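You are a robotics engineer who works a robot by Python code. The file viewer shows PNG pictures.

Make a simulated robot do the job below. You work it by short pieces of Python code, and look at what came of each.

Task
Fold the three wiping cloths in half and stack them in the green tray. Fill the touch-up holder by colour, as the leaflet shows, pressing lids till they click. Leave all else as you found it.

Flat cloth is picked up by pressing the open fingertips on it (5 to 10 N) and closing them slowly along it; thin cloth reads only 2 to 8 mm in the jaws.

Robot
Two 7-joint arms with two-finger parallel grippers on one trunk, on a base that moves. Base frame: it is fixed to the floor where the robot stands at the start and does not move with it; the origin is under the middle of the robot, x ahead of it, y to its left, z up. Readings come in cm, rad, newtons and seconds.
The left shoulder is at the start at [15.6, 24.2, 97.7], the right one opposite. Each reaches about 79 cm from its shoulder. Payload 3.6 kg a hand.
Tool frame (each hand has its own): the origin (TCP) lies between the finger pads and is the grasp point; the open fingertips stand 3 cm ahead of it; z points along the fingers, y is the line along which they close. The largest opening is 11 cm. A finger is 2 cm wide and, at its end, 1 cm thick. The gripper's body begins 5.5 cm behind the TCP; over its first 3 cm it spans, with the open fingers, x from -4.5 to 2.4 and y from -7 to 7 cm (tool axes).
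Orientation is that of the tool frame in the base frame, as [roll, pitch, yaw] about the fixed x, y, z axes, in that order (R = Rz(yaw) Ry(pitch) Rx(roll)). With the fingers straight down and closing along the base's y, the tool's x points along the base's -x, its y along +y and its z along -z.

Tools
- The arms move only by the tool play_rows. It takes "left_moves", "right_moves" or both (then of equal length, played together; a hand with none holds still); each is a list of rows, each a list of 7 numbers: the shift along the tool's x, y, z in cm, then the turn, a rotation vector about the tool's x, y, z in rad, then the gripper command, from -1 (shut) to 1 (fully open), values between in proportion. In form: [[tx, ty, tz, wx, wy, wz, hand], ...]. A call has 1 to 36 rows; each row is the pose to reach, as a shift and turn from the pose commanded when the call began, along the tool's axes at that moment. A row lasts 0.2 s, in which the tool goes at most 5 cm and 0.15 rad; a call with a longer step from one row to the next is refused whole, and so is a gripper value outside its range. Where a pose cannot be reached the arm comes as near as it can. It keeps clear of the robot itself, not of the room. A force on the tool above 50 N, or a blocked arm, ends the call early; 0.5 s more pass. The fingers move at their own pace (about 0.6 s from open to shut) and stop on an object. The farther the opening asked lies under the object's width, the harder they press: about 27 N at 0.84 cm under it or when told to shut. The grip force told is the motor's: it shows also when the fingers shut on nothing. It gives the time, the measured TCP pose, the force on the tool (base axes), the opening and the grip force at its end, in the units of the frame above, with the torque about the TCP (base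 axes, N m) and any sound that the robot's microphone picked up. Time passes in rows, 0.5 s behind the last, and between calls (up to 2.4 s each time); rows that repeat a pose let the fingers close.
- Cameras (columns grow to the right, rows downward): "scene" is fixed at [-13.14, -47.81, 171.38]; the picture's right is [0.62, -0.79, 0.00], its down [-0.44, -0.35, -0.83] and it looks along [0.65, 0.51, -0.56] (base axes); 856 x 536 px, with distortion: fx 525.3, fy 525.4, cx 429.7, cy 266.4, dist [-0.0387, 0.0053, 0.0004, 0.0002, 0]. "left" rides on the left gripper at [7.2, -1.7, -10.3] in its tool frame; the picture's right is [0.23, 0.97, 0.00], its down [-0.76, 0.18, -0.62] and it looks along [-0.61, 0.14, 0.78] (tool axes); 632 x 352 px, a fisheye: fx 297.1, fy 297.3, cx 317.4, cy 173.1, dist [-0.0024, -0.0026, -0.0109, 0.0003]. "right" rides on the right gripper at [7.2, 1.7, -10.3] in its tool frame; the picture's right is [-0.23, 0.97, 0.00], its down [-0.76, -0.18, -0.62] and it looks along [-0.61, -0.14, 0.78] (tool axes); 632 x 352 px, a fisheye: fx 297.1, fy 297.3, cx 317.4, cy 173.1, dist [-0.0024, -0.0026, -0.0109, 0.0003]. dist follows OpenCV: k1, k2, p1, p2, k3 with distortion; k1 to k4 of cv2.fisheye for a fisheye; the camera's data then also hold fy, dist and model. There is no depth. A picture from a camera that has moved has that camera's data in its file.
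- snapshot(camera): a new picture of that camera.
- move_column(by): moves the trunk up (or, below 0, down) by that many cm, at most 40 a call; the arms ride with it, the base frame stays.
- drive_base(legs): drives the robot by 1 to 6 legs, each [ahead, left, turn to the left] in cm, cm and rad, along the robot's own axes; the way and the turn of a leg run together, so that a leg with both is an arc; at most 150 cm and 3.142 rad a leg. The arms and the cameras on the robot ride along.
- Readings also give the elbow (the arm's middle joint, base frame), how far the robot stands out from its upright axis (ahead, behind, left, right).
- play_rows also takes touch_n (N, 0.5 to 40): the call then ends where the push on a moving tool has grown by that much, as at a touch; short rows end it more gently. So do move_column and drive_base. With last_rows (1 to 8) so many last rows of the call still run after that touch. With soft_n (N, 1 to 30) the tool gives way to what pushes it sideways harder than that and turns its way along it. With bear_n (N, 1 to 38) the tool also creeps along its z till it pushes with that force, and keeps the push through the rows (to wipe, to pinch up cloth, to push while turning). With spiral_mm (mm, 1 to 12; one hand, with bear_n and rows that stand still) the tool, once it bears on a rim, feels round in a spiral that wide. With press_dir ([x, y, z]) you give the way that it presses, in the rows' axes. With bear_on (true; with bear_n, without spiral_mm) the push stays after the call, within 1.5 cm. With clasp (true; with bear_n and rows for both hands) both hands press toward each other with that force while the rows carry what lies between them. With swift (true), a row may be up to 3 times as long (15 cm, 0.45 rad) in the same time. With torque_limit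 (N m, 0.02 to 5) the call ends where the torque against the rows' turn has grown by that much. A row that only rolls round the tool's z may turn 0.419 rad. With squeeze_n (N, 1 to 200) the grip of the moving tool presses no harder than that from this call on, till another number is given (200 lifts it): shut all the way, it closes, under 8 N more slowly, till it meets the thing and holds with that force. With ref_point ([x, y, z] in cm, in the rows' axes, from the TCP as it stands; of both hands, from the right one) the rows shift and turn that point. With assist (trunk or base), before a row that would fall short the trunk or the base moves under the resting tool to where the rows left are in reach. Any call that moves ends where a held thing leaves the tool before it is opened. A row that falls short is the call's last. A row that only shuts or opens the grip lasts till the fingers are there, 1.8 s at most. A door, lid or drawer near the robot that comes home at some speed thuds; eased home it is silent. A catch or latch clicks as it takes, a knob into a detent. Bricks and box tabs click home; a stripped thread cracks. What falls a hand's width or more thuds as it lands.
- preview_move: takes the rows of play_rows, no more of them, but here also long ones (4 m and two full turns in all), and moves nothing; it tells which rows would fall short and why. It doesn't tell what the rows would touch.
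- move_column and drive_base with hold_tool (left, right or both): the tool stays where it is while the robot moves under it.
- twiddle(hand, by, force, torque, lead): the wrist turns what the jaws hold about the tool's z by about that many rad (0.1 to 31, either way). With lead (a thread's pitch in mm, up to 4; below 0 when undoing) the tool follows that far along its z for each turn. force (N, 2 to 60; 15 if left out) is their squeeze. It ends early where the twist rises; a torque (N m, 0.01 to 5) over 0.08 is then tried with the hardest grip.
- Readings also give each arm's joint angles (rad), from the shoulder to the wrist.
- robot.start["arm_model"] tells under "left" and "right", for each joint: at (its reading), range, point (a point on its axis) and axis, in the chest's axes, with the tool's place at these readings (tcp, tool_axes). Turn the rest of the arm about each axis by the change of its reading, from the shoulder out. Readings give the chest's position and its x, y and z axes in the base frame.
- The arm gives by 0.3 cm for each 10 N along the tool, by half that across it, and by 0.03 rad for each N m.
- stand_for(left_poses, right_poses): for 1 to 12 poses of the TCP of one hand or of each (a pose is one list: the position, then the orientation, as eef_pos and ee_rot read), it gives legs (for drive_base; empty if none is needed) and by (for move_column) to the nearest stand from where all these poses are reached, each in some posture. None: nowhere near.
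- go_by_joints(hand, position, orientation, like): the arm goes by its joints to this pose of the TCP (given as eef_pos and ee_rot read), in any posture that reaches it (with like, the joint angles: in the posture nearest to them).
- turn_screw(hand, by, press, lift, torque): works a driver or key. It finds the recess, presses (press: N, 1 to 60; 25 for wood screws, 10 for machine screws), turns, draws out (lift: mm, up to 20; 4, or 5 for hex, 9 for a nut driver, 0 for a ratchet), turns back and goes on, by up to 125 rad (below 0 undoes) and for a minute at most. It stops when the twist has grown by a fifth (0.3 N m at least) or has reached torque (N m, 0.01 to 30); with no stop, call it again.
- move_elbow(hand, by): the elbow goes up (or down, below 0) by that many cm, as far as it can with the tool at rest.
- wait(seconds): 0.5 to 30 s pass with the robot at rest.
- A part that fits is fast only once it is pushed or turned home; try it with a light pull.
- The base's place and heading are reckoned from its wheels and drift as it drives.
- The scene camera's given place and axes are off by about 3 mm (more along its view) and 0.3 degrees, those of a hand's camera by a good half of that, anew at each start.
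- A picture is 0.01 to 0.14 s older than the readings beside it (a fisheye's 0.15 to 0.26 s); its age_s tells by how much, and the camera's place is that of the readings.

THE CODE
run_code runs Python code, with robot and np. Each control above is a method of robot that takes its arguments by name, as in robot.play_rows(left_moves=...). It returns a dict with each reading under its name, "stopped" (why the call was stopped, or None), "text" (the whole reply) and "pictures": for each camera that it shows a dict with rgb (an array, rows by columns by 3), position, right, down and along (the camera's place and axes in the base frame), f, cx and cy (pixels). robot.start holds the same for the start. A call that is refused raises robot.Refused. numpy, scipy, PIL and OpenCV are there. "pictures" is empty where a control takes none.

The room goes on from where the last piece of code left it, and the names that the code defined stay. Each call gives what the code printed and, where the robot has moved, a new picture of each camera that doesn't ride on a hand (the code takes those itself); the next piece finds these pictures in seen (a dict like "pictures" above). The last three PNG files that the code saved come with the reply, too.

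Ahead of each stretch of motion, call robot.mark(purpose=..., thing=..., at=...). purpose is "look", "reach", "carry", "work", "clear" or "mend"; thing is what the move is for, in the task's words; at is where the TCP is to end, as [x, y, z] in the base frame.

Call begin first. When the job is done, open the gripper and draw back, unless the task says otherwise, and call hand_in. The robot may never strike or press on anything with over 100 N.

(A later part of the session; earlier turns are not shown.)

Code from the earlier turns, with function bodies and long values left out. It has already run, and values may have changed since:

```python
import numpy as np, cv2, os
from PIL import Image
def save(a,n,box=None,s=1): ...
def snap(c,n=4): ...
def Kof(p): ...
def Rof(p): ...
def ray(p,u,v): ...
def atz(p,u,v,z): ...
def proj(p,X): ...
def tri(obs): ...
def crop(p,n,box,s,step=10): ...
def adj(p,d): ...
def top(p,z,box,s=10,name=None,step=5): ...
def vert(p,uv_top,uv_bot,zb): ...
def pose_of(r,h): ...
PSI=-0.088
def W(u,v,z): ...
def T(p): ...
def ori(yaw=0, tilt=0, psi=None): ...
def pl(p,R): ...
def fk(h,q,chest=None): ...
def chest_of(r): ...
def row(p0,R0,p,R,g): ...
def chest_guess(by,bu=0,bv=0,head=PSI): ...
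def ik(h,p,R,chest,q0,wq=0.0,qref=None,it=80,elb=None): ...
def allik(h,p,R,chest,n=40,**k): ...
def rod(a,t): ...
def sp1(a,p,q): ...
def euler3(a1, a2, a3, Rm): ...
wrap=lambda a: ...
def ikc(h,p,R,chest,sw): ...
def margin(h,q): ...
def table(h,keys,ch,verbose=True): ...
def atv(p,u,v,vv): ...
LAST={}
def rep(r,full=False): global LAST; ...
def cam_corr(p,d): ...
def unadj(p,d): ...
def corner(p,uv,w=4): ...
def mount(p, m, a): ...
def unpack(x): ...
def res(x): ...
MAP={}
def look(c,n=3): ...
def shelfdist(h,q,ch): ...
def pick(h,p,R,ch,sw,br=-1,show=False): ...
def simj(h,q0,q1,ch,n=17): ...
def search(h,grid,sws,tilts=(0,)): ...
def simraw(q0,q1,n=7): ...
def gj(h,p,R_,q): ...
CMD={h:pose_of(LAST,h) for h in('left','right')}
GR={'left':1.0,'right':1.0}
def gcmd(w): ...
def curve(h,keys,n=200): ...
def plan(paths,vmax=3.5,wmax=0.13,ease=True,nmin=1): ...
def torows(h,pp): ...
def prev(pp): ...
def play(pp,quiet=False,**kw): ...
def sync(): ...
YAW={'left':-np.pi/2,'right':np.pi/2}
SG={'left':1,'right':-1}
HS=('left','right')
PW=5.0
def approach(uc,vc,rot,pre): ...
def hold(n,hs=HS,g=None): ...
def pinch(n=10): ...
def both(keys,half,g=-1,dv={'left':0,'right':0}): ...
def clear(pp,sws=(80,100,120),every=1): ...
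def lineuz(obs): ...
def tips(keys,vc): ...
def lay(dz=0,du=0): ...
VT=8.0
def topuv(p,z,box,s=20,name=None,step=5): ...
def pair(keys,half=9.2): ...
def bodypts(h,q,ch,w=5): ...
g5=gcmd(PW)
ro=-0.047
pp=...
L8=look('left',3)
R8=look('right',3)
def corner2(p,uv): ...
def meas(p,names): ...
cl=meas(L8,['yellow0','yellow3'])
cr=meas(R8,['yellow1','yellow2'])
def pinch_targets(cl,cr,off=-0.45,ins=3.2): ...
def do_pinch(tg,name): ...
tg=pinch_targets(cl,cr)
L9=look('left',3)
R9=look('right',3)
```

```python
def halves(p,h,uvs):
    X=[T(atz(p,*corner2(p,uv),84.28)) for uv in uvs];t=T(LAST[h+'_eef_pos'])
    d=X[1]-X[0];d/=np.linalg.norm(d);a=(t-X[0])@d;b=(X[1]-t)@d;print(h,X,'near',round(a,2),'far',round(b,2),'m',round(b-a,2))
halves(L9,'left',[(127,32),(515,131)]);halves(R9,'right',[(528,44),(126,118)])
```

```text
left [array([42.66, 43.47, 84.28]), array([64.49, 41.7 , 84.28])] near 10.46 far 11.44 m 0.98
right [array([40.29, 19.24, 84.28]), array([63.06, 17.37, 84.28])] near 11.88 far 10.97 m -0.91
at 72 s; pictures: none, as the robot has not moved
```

```python
def short_lift(name):
    sync();robot.mark(purpose='work',thing=name,at=(CMD['left'][0]+[0,0,3]).tolist())
    r=play({h:[(CMD[h][0]+[0,0,dz],CMD[h][1],-1) for dz in (.3,.55,1,2,3)] for h in HS})
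    return all(0.12<r[h+'_width']<0.45 and r[h+'_grip_force']>15 for h in HS)
ok=short_lift('yellow wiping cloth');print(ok)
HF=np.linalg.norm(CMD['left'][0]-CMD['right'][0])/2;print(HF)
if ok:
    pp=plan(pair([(51.6,30.2,97,.08,ro,-1),(50.3,26.5,104,.42,ro*.7,-1),(51,19,113,.85,ro*.3,-1),(52.2,12,124,1.05,0,-1),(53.8,8.6,134,1.1,0,-1),(58,VT,138,1.1,0,-1)],HF),vmax=3.2,wmax=.12)
    tx=prev(pp);print(len(pp['left']),tx)
    if tx.startswith('every'):
        robot.mark(purpose='carry',thing='yellow wiping cloth',at=W(65,VT+HF,124).tolist())
        r=play(pp)
L5=look('left',1);R5=look('right',1);save(L5,'l.png',s=2);save(R5,'r.png',s=2)
```

```text
t 73.6 stopped: None
   left joints allow a turn about the tool's z of : [2.793, -3.316]
   right joints allow a turn about the tool's z of : [2.618, -3.142]
  left uvz [52.9  39.43 89.95] F [0.1, -0.6, 0.0] w 0.22 g 26.9 q [ 1.71  0.73 -2.13  1.7   1.86 -1.22 -0.31] elb [ 36.62  58.14 123.8 ]
  right uvz [52.39 21.28 90.08] F [-0.3, 0.3, -0.1] w 0.21 g 27.1 q [ 1.16 -0.07 -1.33  1.18  1.64 -1.96  0.3 ] elb [ 38.95  -4.3  109.8 ]
True
9.002195565527336
20 every row is in reach
  off right 0.53 0.006
t 78.0 stopped: None
   left joints allow a turn about the tool's z of : [3.491, -2.618]
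   right joints allow a turn about the tool's z of : [2.618, -3.316]
  left uvz [ 57.98  17.09 137.68] F [-0.1, 0.1, -0.5] w 0.22 g 26.9 q [ 2.43  0.29 -1.7   1.76  1.72 -1.7   0.48] elb [ 34.36  45.31 145.1 ]
  right uvz [ 58.37  -0.92 137.63] F [-0.4, -4.0, 1.3] w 0.21 g 27.3 q [ 1.83  0.59 -0.98  1.98  1.68 -2.26  0.3 ] elb [ 38.32 -24.74 130.2 ]
at 79 s; pictures: scene, l.png, r.png
```

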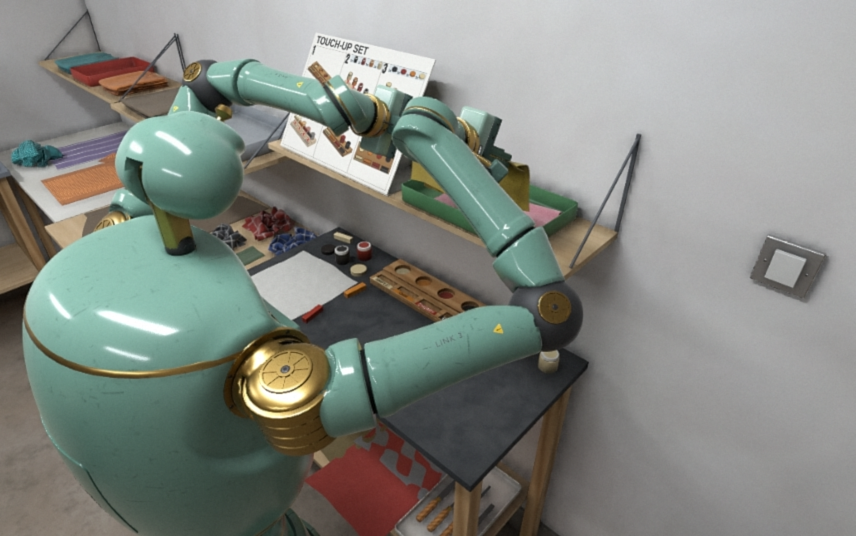

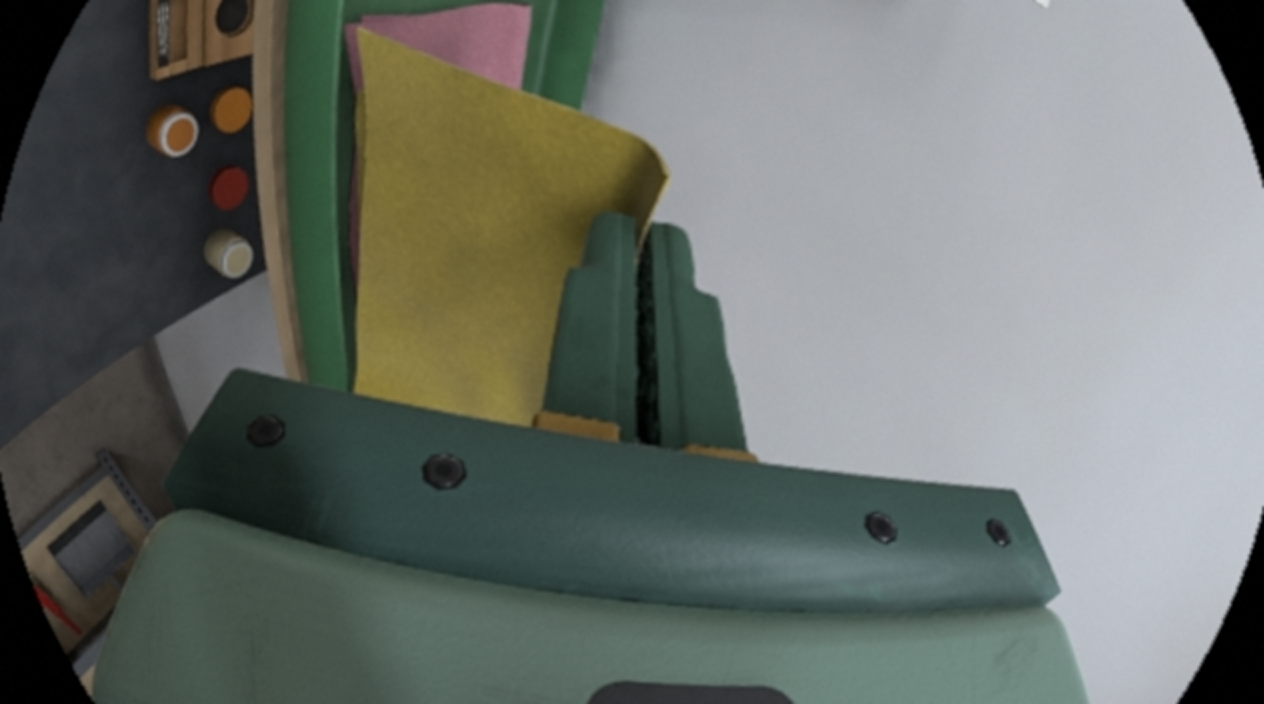

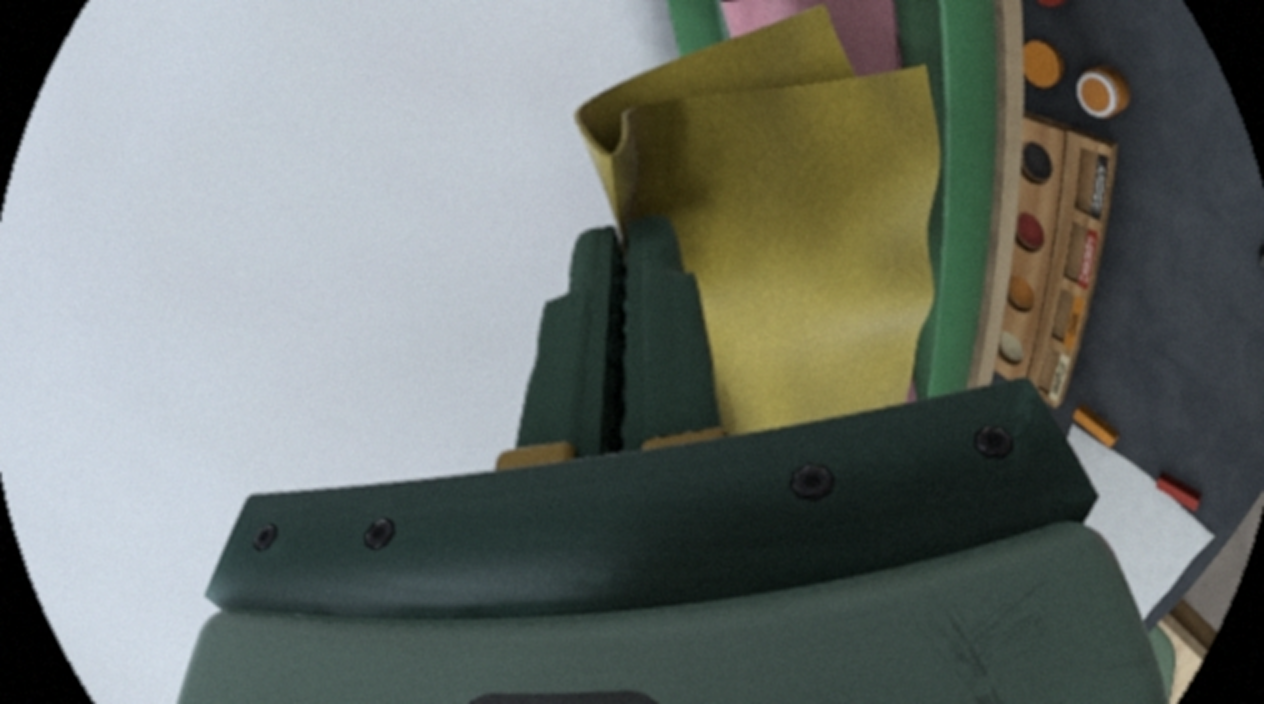

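```python
L5=look('left',1);R5=look('right',1);S5=look('scene',4);crop(R5,'r.png',(260,0,520,230),4,20);crop(S5,'s.png',(390,110,590,260),6,10)
print({k:LAST[k] for k in ['chest position','trunk travel left (down, up)']})
```

```text
{'chest position': [11.09, 14.03, 124.42], 'trunk travel left (down, up)': [-35.9, 40.4]}
at 80 s; pictures: r.png, s.png
```

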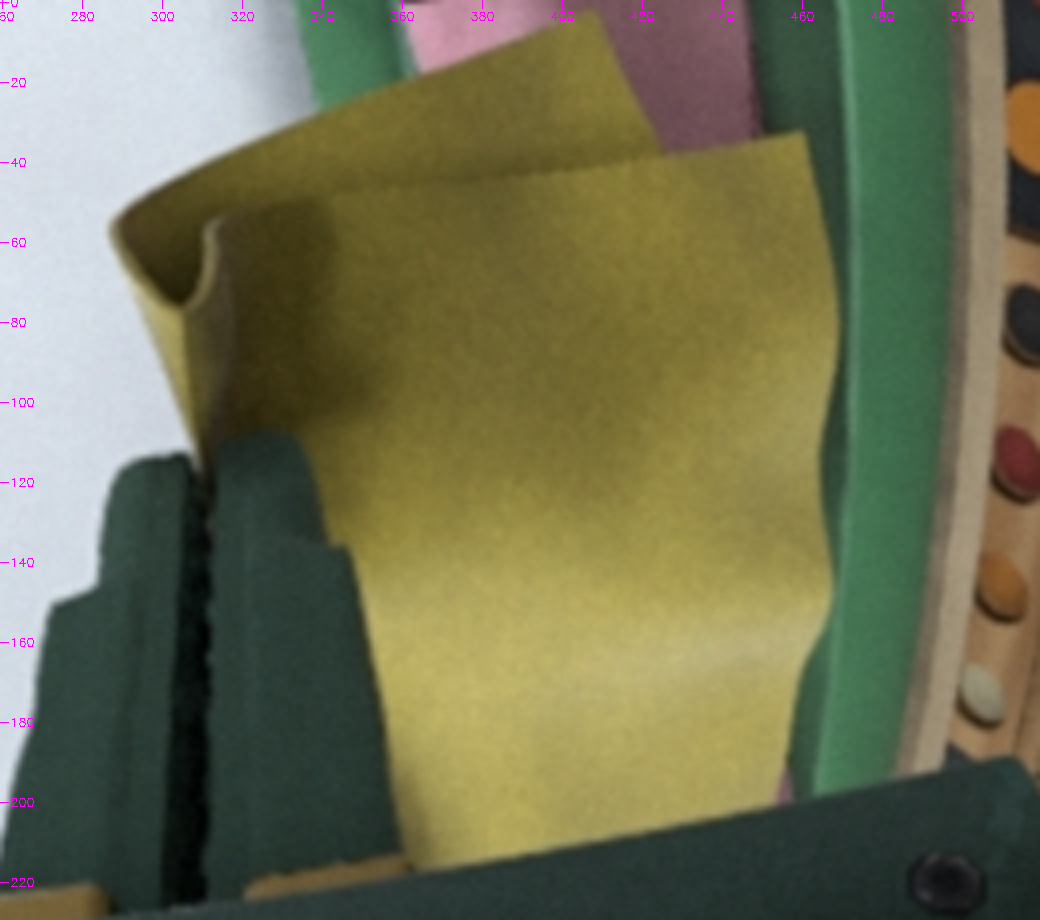

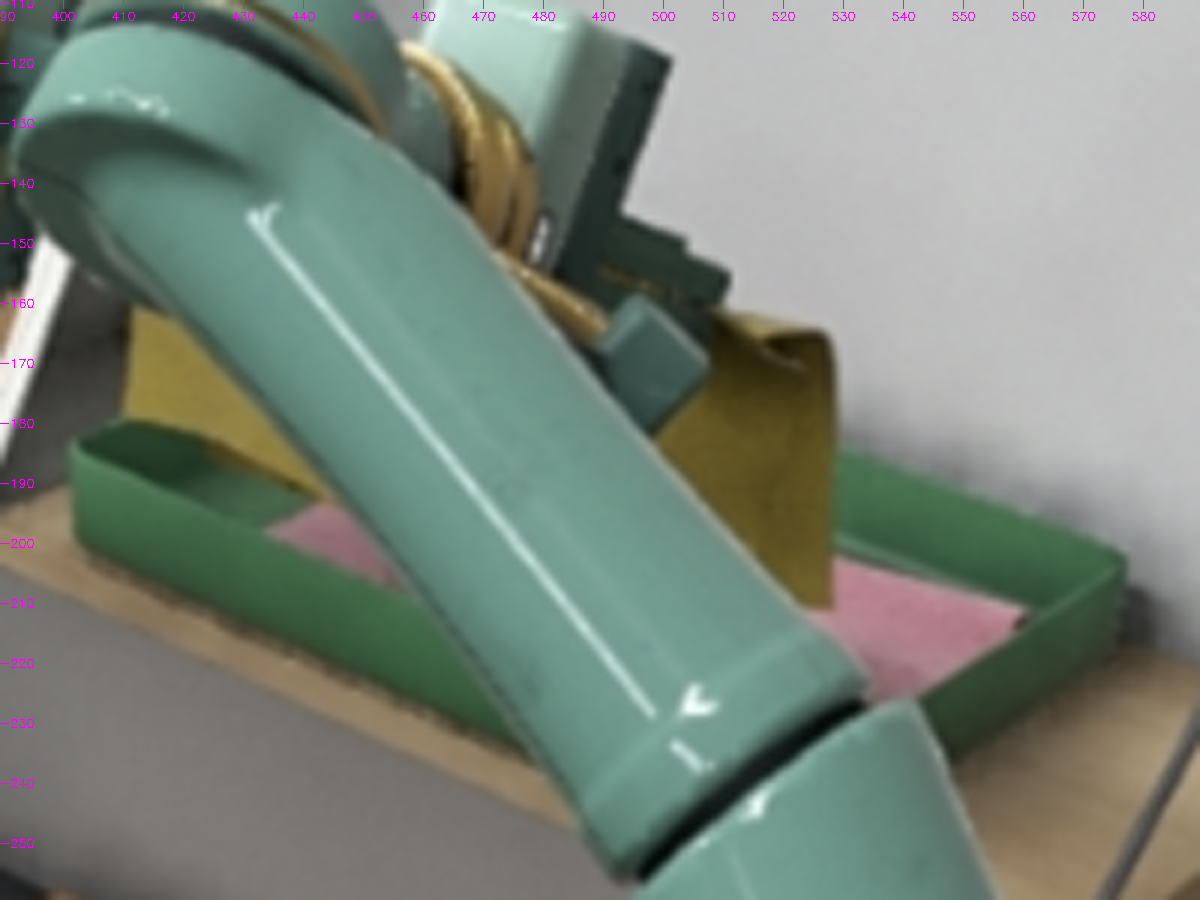

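```python
X,e=tri([(S5,528.3,210.7),(R5,408.5,2)]);print('far corner',T(X),e)
pR,RR=pose_of(LAST,'right');tip=pR+RR.apply([0,0,3]);print('tip',T(tip),np.linalg.norm(X-tip))
for z in (126,125,124.5,124,123.5): Y=atz(R5,460.5,32.5,z);print(T(Y),np.linalg.norm(Y-tip).round(1))
X,e=tri([(S5,409.5,179.5),(L5,179.5,13)]);print('left corner',T(X),e)
```

```text
far corner [ 64.47  -5.31 126.41] [array([-1.1,  0.8]), array([-3.3, -1.3])]
tip [ 61.04  -0.93 136.26] 11.31705124358615
[ 60.11  -3.53 126.  ] 10.6
[ 60.89  -3.22 125.  ] 11.5
[ 61.29  -3.06 124.5 ] 12.0
[ 61.68  -2.9  124.  ] 12.4
[ 62.07  -2.75 123.5 ] 12.9
left corner [ 60.78  20.74 125.49] [array([-0.3,  0.3]), array([1.1, 0.3])]
at 80 s; pictures: none, as the robot has not moved
```

```python
def tipkeys(keys,half,g=-1,vt=None):
    vt=VT if vt is None else vt
    out={h:[] for h in HS}
    for u,z,tl,dzr in keys:
        for h in HS:
            zz=z+(dzr if h=='right' else 0)
            out[h].append((W(u-3*np.sin(tl),vt+SG[h]*half,zz+3*np.cos(tl)),ori(YAW[h],tl),g))
    return out
def chain(*segs):
    keep=dict(CMD);kg=dict(GR);out=None
    for paths,kw,rpt in segs:
        pp=plan(paths,**kw)
        if out is None: out={h:[] for h in pp}
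        for h in pp: out[h]+=pp[h]+[pp[h][-1]]*rpt;CMD[h]=pp[h][-1][:2];GR[h]=pp[h][-1][2]
    CMD.update(keep);GR.update(kg);return out
VT=8.2
pp=chain((tipkeys([(67,136.3,1.1,.3),(74.5,133,1.1,1.0),(77.5,131.6,1.1,1.2)],HF),dict(vmax=2.3),1),
 (tipkeys([(76.1,130.1,1.05,1.2),(73.6,128.3,.97,1.1),(70.2,125.3,.83,.6),(68.1,122.9,.74,.2),(67.1,121.7,.72,0)],HF),dict(vmax=1.3,wmax=.06),0))
tx=prev(pp);print(len(pp['left']),tx)
if tx.startswith('every'):
    robot.mark(purpose='carry',thing='yellow wiping cloth',at=pp['left'][-1][0].tolist())
    r=play(pp)
    L6=look('left',3);R6=look('right',3);S6=look('scene');save(L6,'l.png',s=2);save(R6,'r.png',s=2);crop(S6,'s.png',(350,60,650,290),4,20)
```

```text
23 every row is in reach
t 85.0 stopped: None
   left joints allow a turn about the tool's z of : [3.142, -3.142]
   right joints allow a turn about the tool's z of : [2.793, -3.142]
  left uvz [ 65.12  17.25 123.65] F [-0.4, -0.4, -0.2] w 0.22 g 27.3 q [ 2.12  0.23 -1.75  1.49  1.78 -1.58  0.21] elb [ 39.94  43.27 137.41]
  right uvz [ 65.    -0.81 123.93] F [-0.5, -2.5, 1.3] w 0.21 g 26.8 q [ 1.59  0.52 -0.99  1.71  1.66 -2.15  0.11] elb [ 40.14 -22.46 123.51]
at 85 s; pictures: scene, l.png, r.png, s.png
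```

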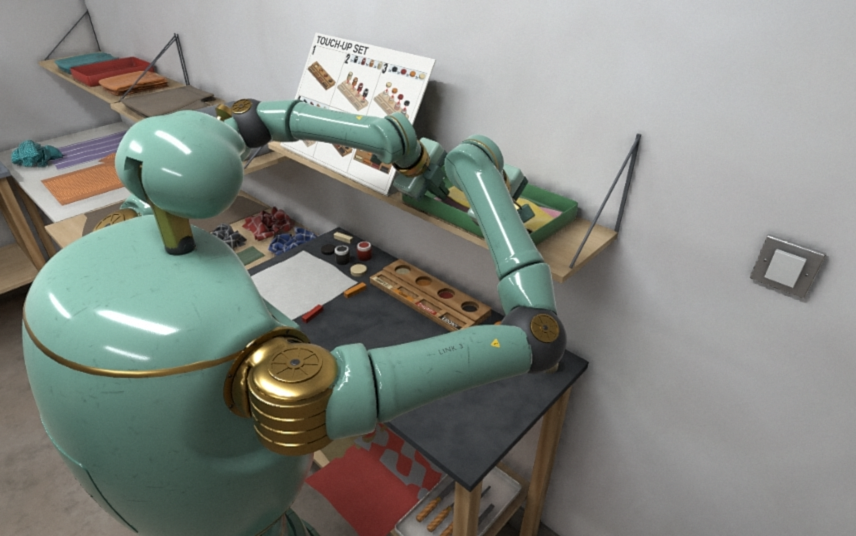

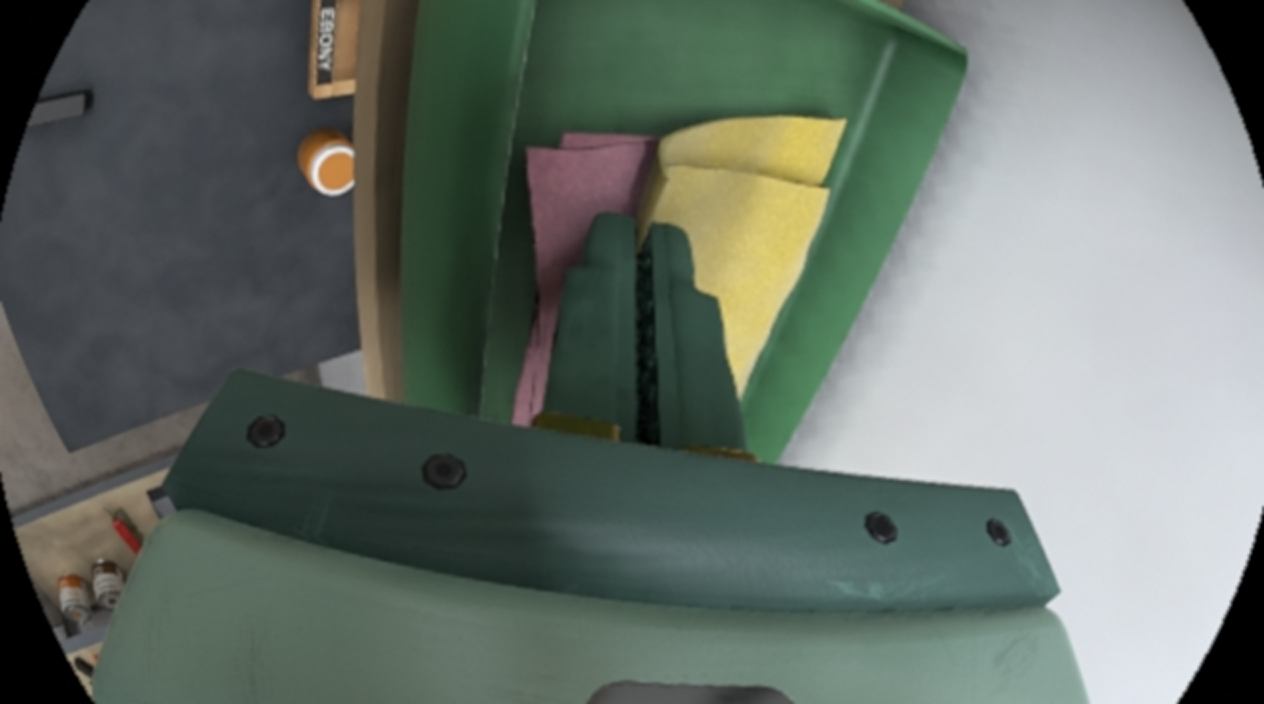

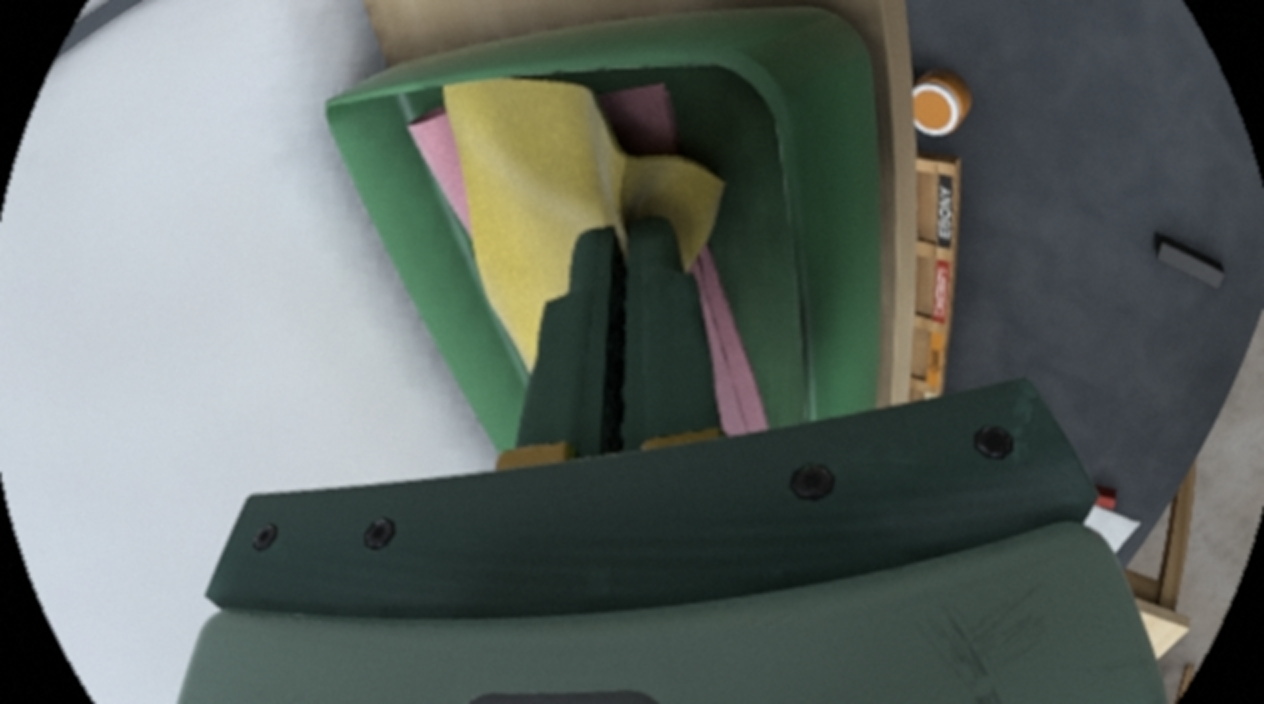

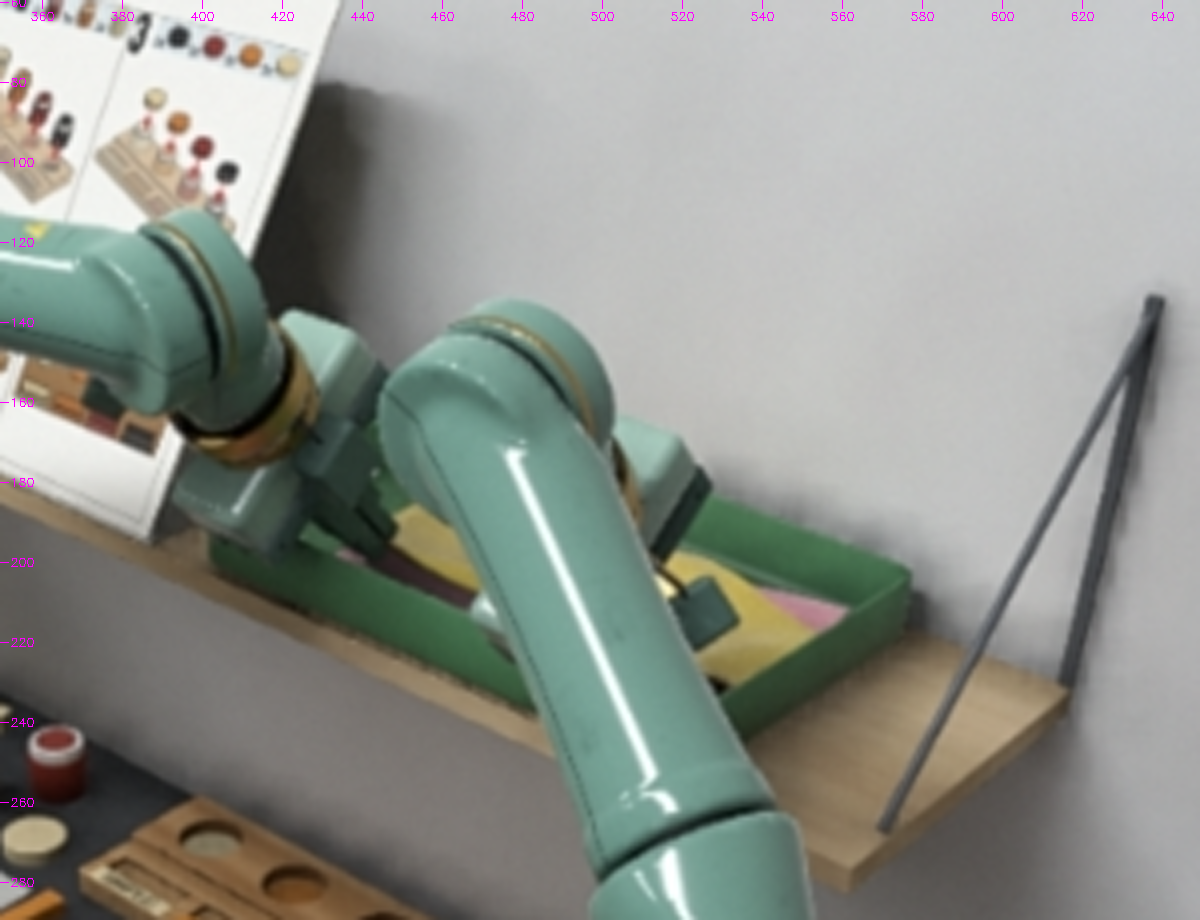

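```python
print([T(atz(L6,*uv,120)) for uv in [(423,59),(415,94)]],[T(atz(R6,*uv,120.3)) for uv in [(222,43),(362,91)]])
def tk2(keys,half,g=-1):
    return pair([(u-3*np.sin(tl),v,z+3*np.cos(tl),tl,0,g) for u,v,z,tl in keys],half)
ppa=chain((tk2([(67.6,8.2,127,.85),(66,8.2,134,1.0),(60.5,8,137.3,1.1),(55,6.5,133,1.1),(53.5,3.5,120,1.05),(54,1,107,1.0),(59,-.3,99.3,1.0),(64,-.3,97.5,1.0)],HF),dict(vmax=2.8,wmax=.1),1))
keep=dict(CMD)
for h in HS: CMD[h]=ppa[h][-1][:2]
ppb=plan(tk2([(62,-.3,95.4,.85),(58.5,-.3,93,.6),(54.5,-.3,89.5,.3),(52,-.3,86.8,.1),(50.6,-.3,85.4,0)],HF),vmax=1.6,wmax=.09)
CMD.update(keep)
print(len(ppa['left']),len(ppb['left']),prev(ppa));clear(ppa,every=2);clear(ppb)
print(prev({h:ppa[h][::2]+ppb[h] for h in HS}))
```

```text
[array([ 78.64,  20.48, 120.  ]), array([ 79.68,  17.23, 120.  ])] [array([ 75.89,  -5.15, 120.3 ]), array([ 64.9 ,  -2.27, 120.3 ])]
27 13 right hand would fall short: row 15, 16, 17, 18, 19, 20 (row 15: joint 4 at its end (1 is at the shoulder); short by 0.7 cm and 0.0 rad; another posture of the arm reaches the last pose; with assist the robot looks for a place from which the rows are in reach)
left [0.0, 2.6, 7.7, 10.5, 10.2, 8.5, 7.0, 5.1, 4.9, 6.7, 9.2, 8.8, 8.1, 7.7]
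right [0.0, 2.6, 7.7, 10.5, 10.2, 8.5, 7.0, 5.1, 4.9, 6.7, 9.2, 8.8, 8.1, 7.7]
left [8.0, 8.6, 9.1, 9.5, 10.0, 9.7, 9.3, 8.9, 8.5, 8.2, 8.1, 8.2, 8.4]
right [8.0, 8.6, 9.1, 9.5, 10.0, 9.7, 9.3, 8.9, 8.5, 8.2, 8.1, 8.2, 8.4]
right hand would fall short: row 8, 9, 10, 11 (row 8: joint 4 at its end (1 is at the shoulder); short by 0.7 cm and 0.0 rad; another posture of the arm reaches the last pose; with assist the robot looks for a place from which the rows are in reach)
at 85 s; pictures: scene
```

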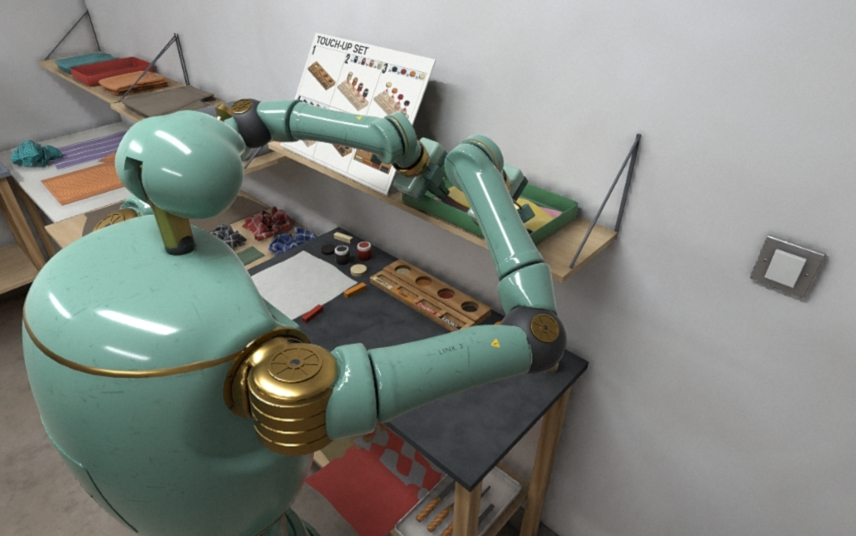

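```python
ppa=chain((tk2([(67.6,8.2,127,.85),(66,8.2,134,1.0),(60.5,8.2,137.3,1.1),(55,8,133,1.05),(53.8,7.5,120,.9),(54.5,5.5,107,.72),(59,1.5,99.3,.8),(64,-.3,97.5,.85)],HF),dict(vmax=2.8,wmax=.1),1))
keep=dict(CMD)
for h in HS: CMD[h]=ppa[h][-1][:2]
ppb=plan(tk2([(62,-.3,95.4,.75),(58.5,-.3,93,.55),(54.5,-.3,89.5,.28),(52,-.3,86.8,.1),(50.6,-.3,85.4,0)],HF),vmax=1.6,wmax=.09)
CMD.update(keep)
tx=prev(ppa);print(len(ppa['left']),tx);clear(ppa,every=2)
if tx.startswith('every'):
    robot.mark(purpose='mend',thing='yellow wiping cloth',at=ppb['left'][-1][0].tolist())
    r=play(ppa)
    L5=look('left',1);R5=look('right',1);save(L5,'l.png',s=2);save(R5,'r.png',s=2)
```

```text
27 every row is in reach
left [0.0, 2.5, 7.6, 10.5, 10.3, 8.6, 6.1, 4.3, 4.1, 6.6, 6.0, 7.1, 6.2, 6.1]
right [0.0, 2.5, 7.6, 10.5, 10.3, 8.6, 6.1, 4.3, 4.1, 6.6, 6.0, 7.1, 6.2, 6.1]
t 90.9 stopped: None
   left joints allow a turn about the tool's z of : [3.84, -3.142]
   right joints allow a turn about the tool's z of : [4.189, -3.665]
  left uvz [61.81  8.72 99.12] F [0.0, -0.7, -0.2] w 0.22 g 26.8 q [ 1.74 -0.08 -2.07  1.46  1.17 -1.42  0.75] elb [ 42.68  33.97 124.99]
  right uvz [61.51 -9.23 99.49] F [-0.2, -3.0, 1.1] w 0.21 g 26.9 q [ 1.04  0.91 -1.19  1.99  0.81 -1.39 -0.02] elb [ 29.54 -32.12 112.6 ]
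at 92 s; pictures: scene, l.png, r.png
```

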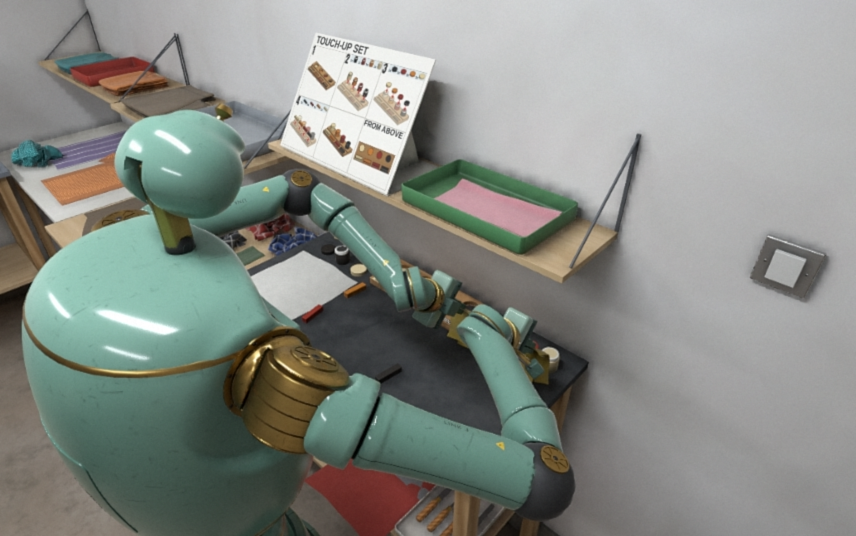

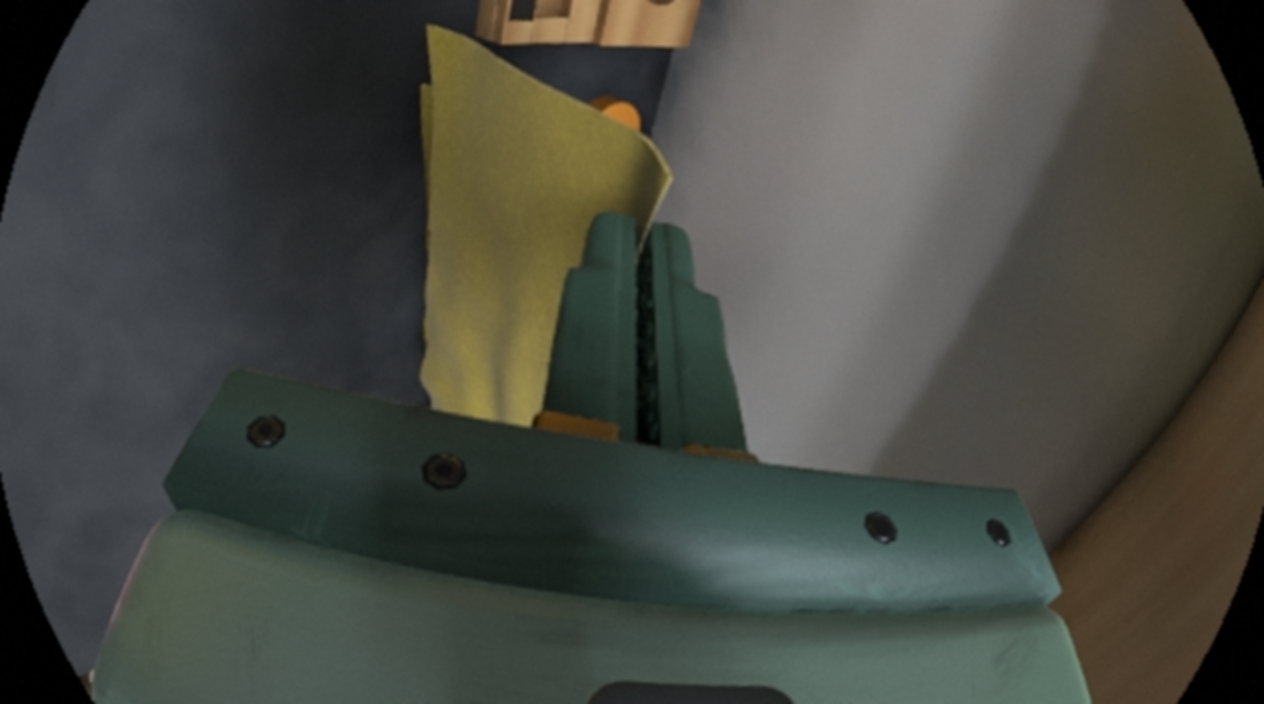

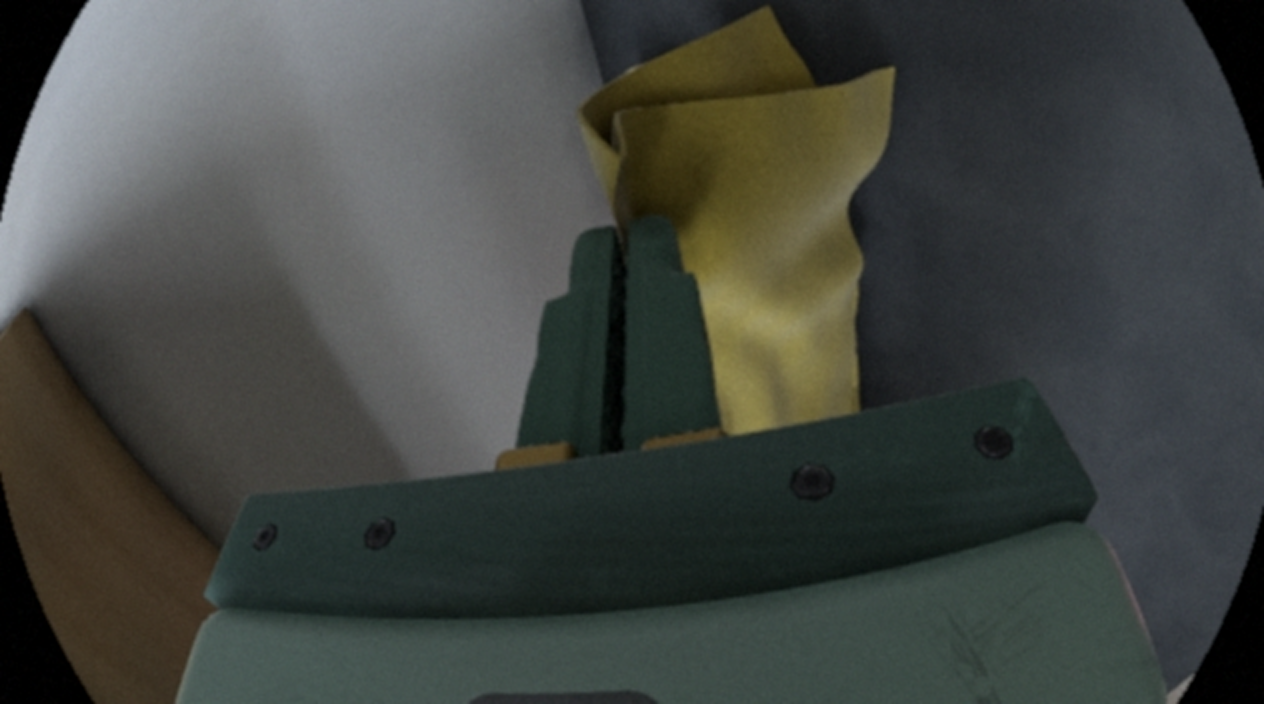

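```python
ppb=plan(tk2([(61.6,-.3,95.4,.75),(57.6,-.3,93,.55),(53.6,-.3,89.5,.28),(51.2,-.3,86.8,.1),(49.8,-.3,85.5,0)],HF),vmax=1.6,wmax=.09)
tx=prev(ppb);print(tx)
if tx.startswith('every'):
    r=play(ppb)
    L5=look('left',3);R5=look('right',3);save(L5,'l.png',s=2);save(R5,'r.png',s=2)
    Image.fromarray(np.hstack([topuv(L5,84.5,(44,70,-17,17),20),topuv(R5,84.5,(44,70,-17,17),20)])).save('a.png')
```

```text
every row is in reach
t 95.3 stopped: None
   left joints allow a turn about the tool's z of : [3.316, -3.142]
   right joints allow a turn about the tool's z of : [2.967, -2.793]
  left uvz [49.89  8.71 88.17] F [0.3, -0.1, 0.9] w 0.22 g 27.1 q [ 1.5  -0.06 -1.93  1.28  1.89 -1.41  0.23] elb [ 42.12  34.43 118.11]
  right uvz [49.56 -9.19 88.55] F [-0.1, 0.2, 0.4] w 0.21 g 26.9 q [ 1.07  0.85 -1.32  1.82  1.69 -1.76 -0.08] elb [ 30.82 -30.7  112.01]
at 95 s; pictures: scene, l.png, r.png, a.png
```

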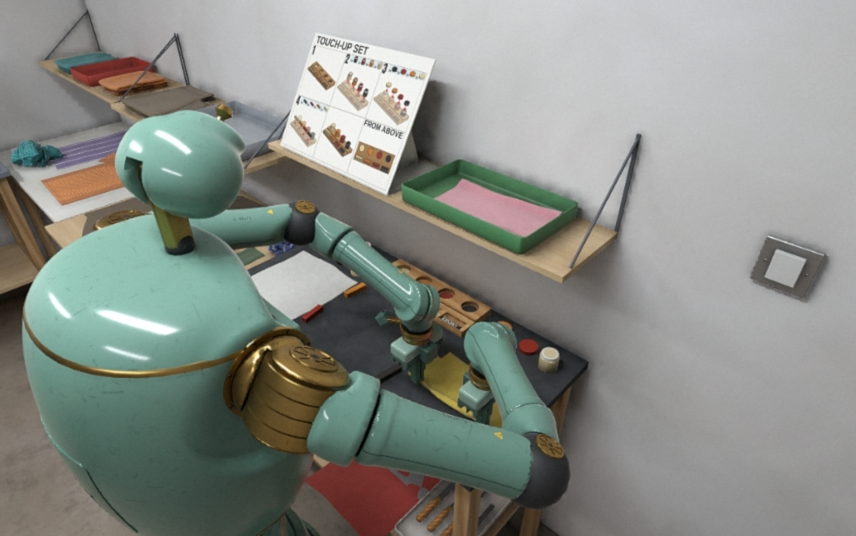

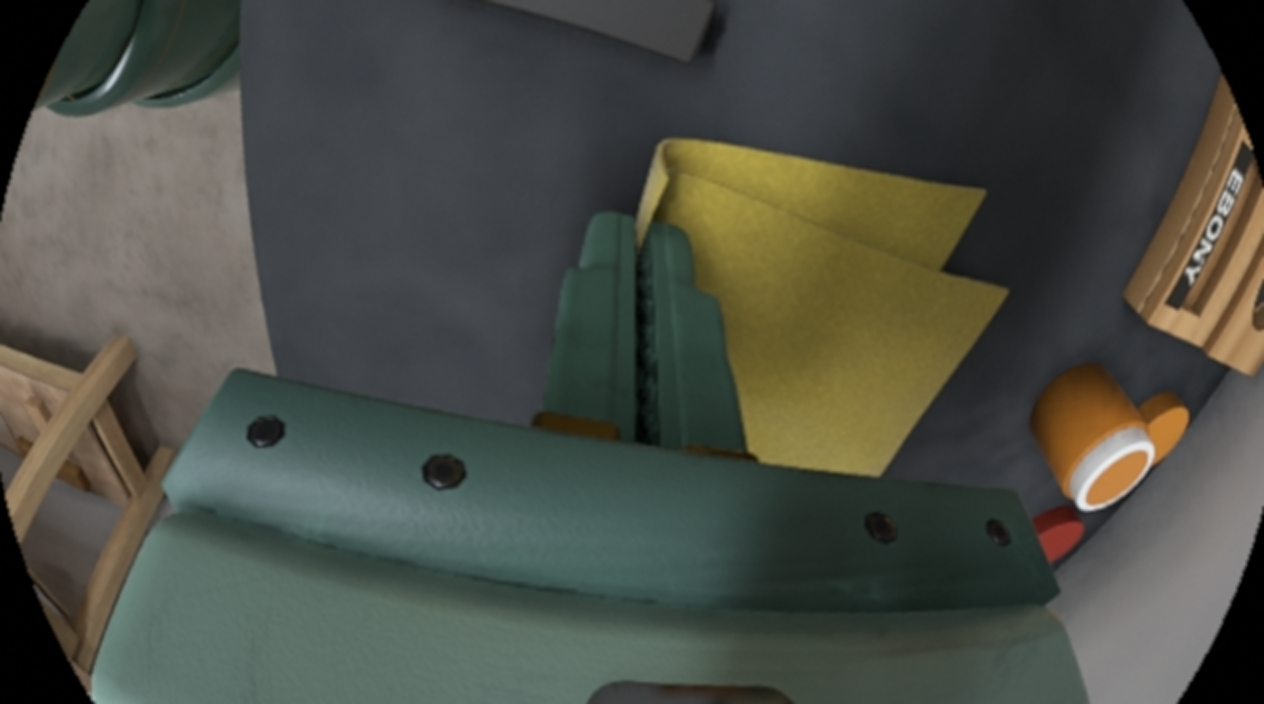

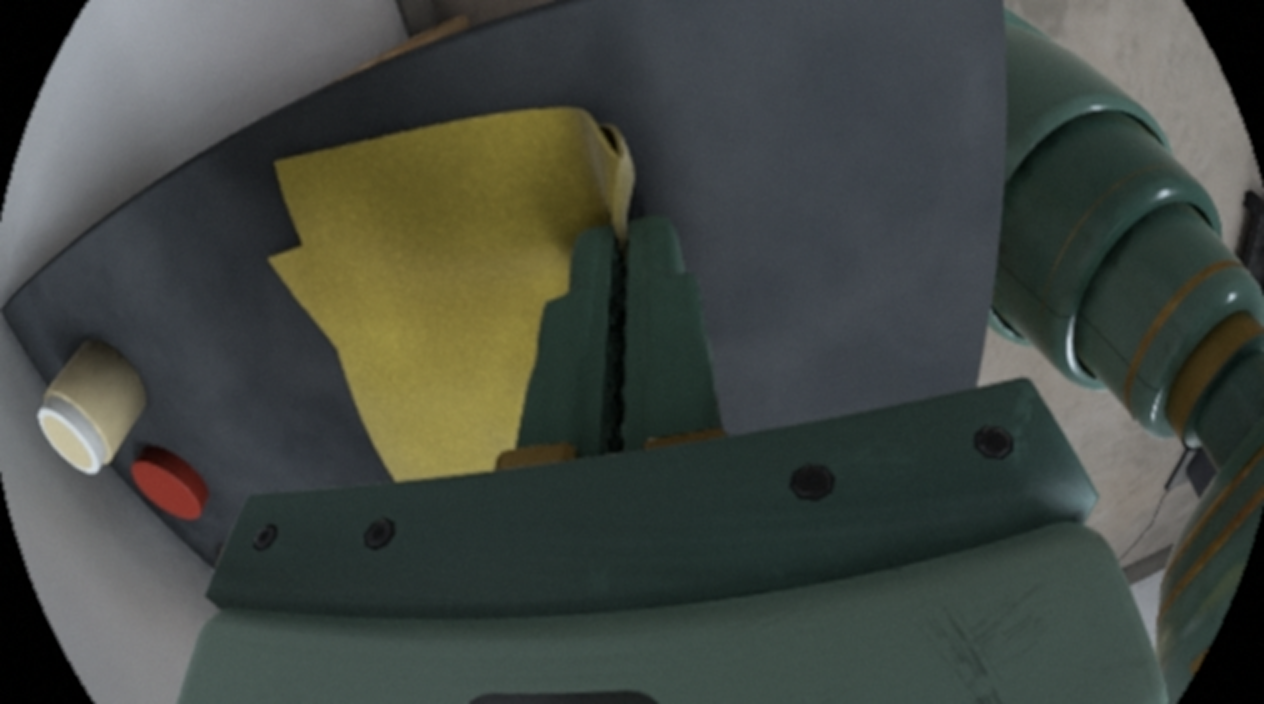

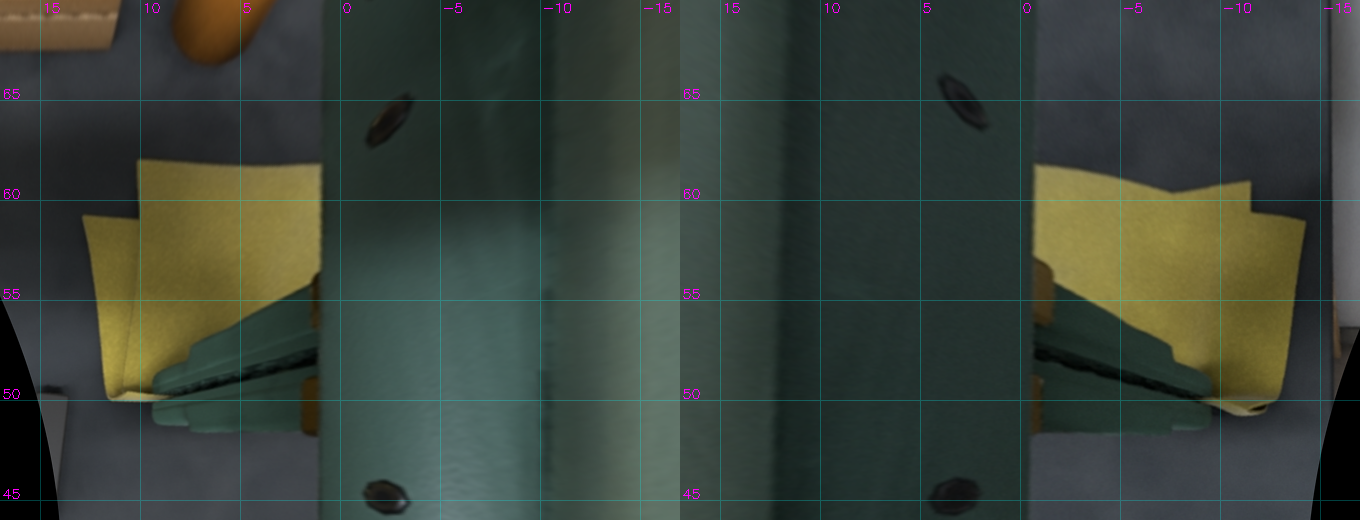

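```python
robot.mark(purpose='mend',thing='yellow wiping cloth',at=W(61,6.8,87.3).tolist())
r=rep(robot.drive_base(legs=[[0.5,-11,0]],hold_tool='both'),True);sync()
gl,gr=gcmd(4.4),gcmd(3.6)
a={h:[(CMD[h][0]+[0,0,.2],CMD[h][1],gcmd(2))] for h in HS}
pp=chain(({'left':[(W(49.3,8.7,88.8),ori(-np.pi/2),gcmd(2.2)),(W(50,8.5,91),ori(-1.3),gl),(W(57,7.3,91),ori(-.5),gl),(W(61,6.8,89.3),ori(0),gl)],
           'right':[(W(49.1,-9.2,88.9),ori(np.pi/2),gcmd(2.2)),(W(49.5,-9.6,91),ori(np.pi/2),gr),(W(54,-12.3,91),ori(np.pi/2-.1),gr),(W(56.2,-13.7,89.3),ori(np.pi/2-.14),gr)]},dict(vmax=2.5,wmax=.14),0))
pp={h:a[h]+pp[h] for h in HS}
tx=prev(pp);print(len(pp['left']),tx);clear(pp,every=2)
if tx.startswith('every'):
    r=play(pp)
    L5=look('left',3);R5=look('right',3);save(L5,'l.png',s=2);save(R5,'r.png',s=2)
    Image.fromarray(np.hstack([topuv(L5,84.4,(44,70,-17,17),20),topuv(R5,84.4,(44,70,-17,17),20)])).save('a.png')
```

```text
t 98.1 stopped: None
  left uvz [49.9   8.52 88.16] F [-0.4, -0.6, 1.9] w 0.22 g 27.0 q [ 1.55  0.27 -1.98  1.61  1.8  -1.34  0.21] elb [ 42.6   33.65 119.7 ]
  right uvz [49.51 -9.42 88.58] F [0.0, -0.3, 0.2] w 0.21 g 26.8 q [ 1.12  0.57 -1.41  1.77  1.68 -1.85  0.19] elb [ 36.2  -34.83 110.39]
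   {'robot x, y, heading': [6.72, 3.19, -0.086], 'stands out': [49.0, 32.0, 37.0, 45.0], 'chest position': [10.53, 2.84, 124.61], 'chest axes': [[0.9911, -0.0882, -0.0999], [0.0887, 0.9961, 0.0003], [0.0995, -0.0092, 0.995]], 'trunk travel left (down, up)': [-36.0, 40.4]}
14 every row is in reach
left [8.9, 7.8, 6.4, 4.6, 2.9, 2.3, 2.3]
right [8.8, 8.1, 7.1, 5.8, 4.5, 3.9, 4.2]
t 101.3 stopped: None
   left joints allow a turn about the tool's z of : [4.363, -1.92]
   right joints allow a turn about the tool's z of : [2.967, -2.967]
  left uvz [60.98  6.87 89.3 ] F [-0.2, -0.3, 0.2] w 4.42 g 0.0 q [ 1.58  0.03 -2.05  0.99  2.14 -1.32  1.32] elb [ 43.24  26.31 120.4 ]
  right uvz [ 56.19 -13.63  89.27] F [-0.1, 0.3, -0.1] w 3.62 g 0.0 q [ 1.17  0.57 -1.34  1.53  1.72 -1.81  0.06] elb [ 36.71 -34.9  111.59]
at 101 s; pictures: scene, l.png, r.png, a.png
```

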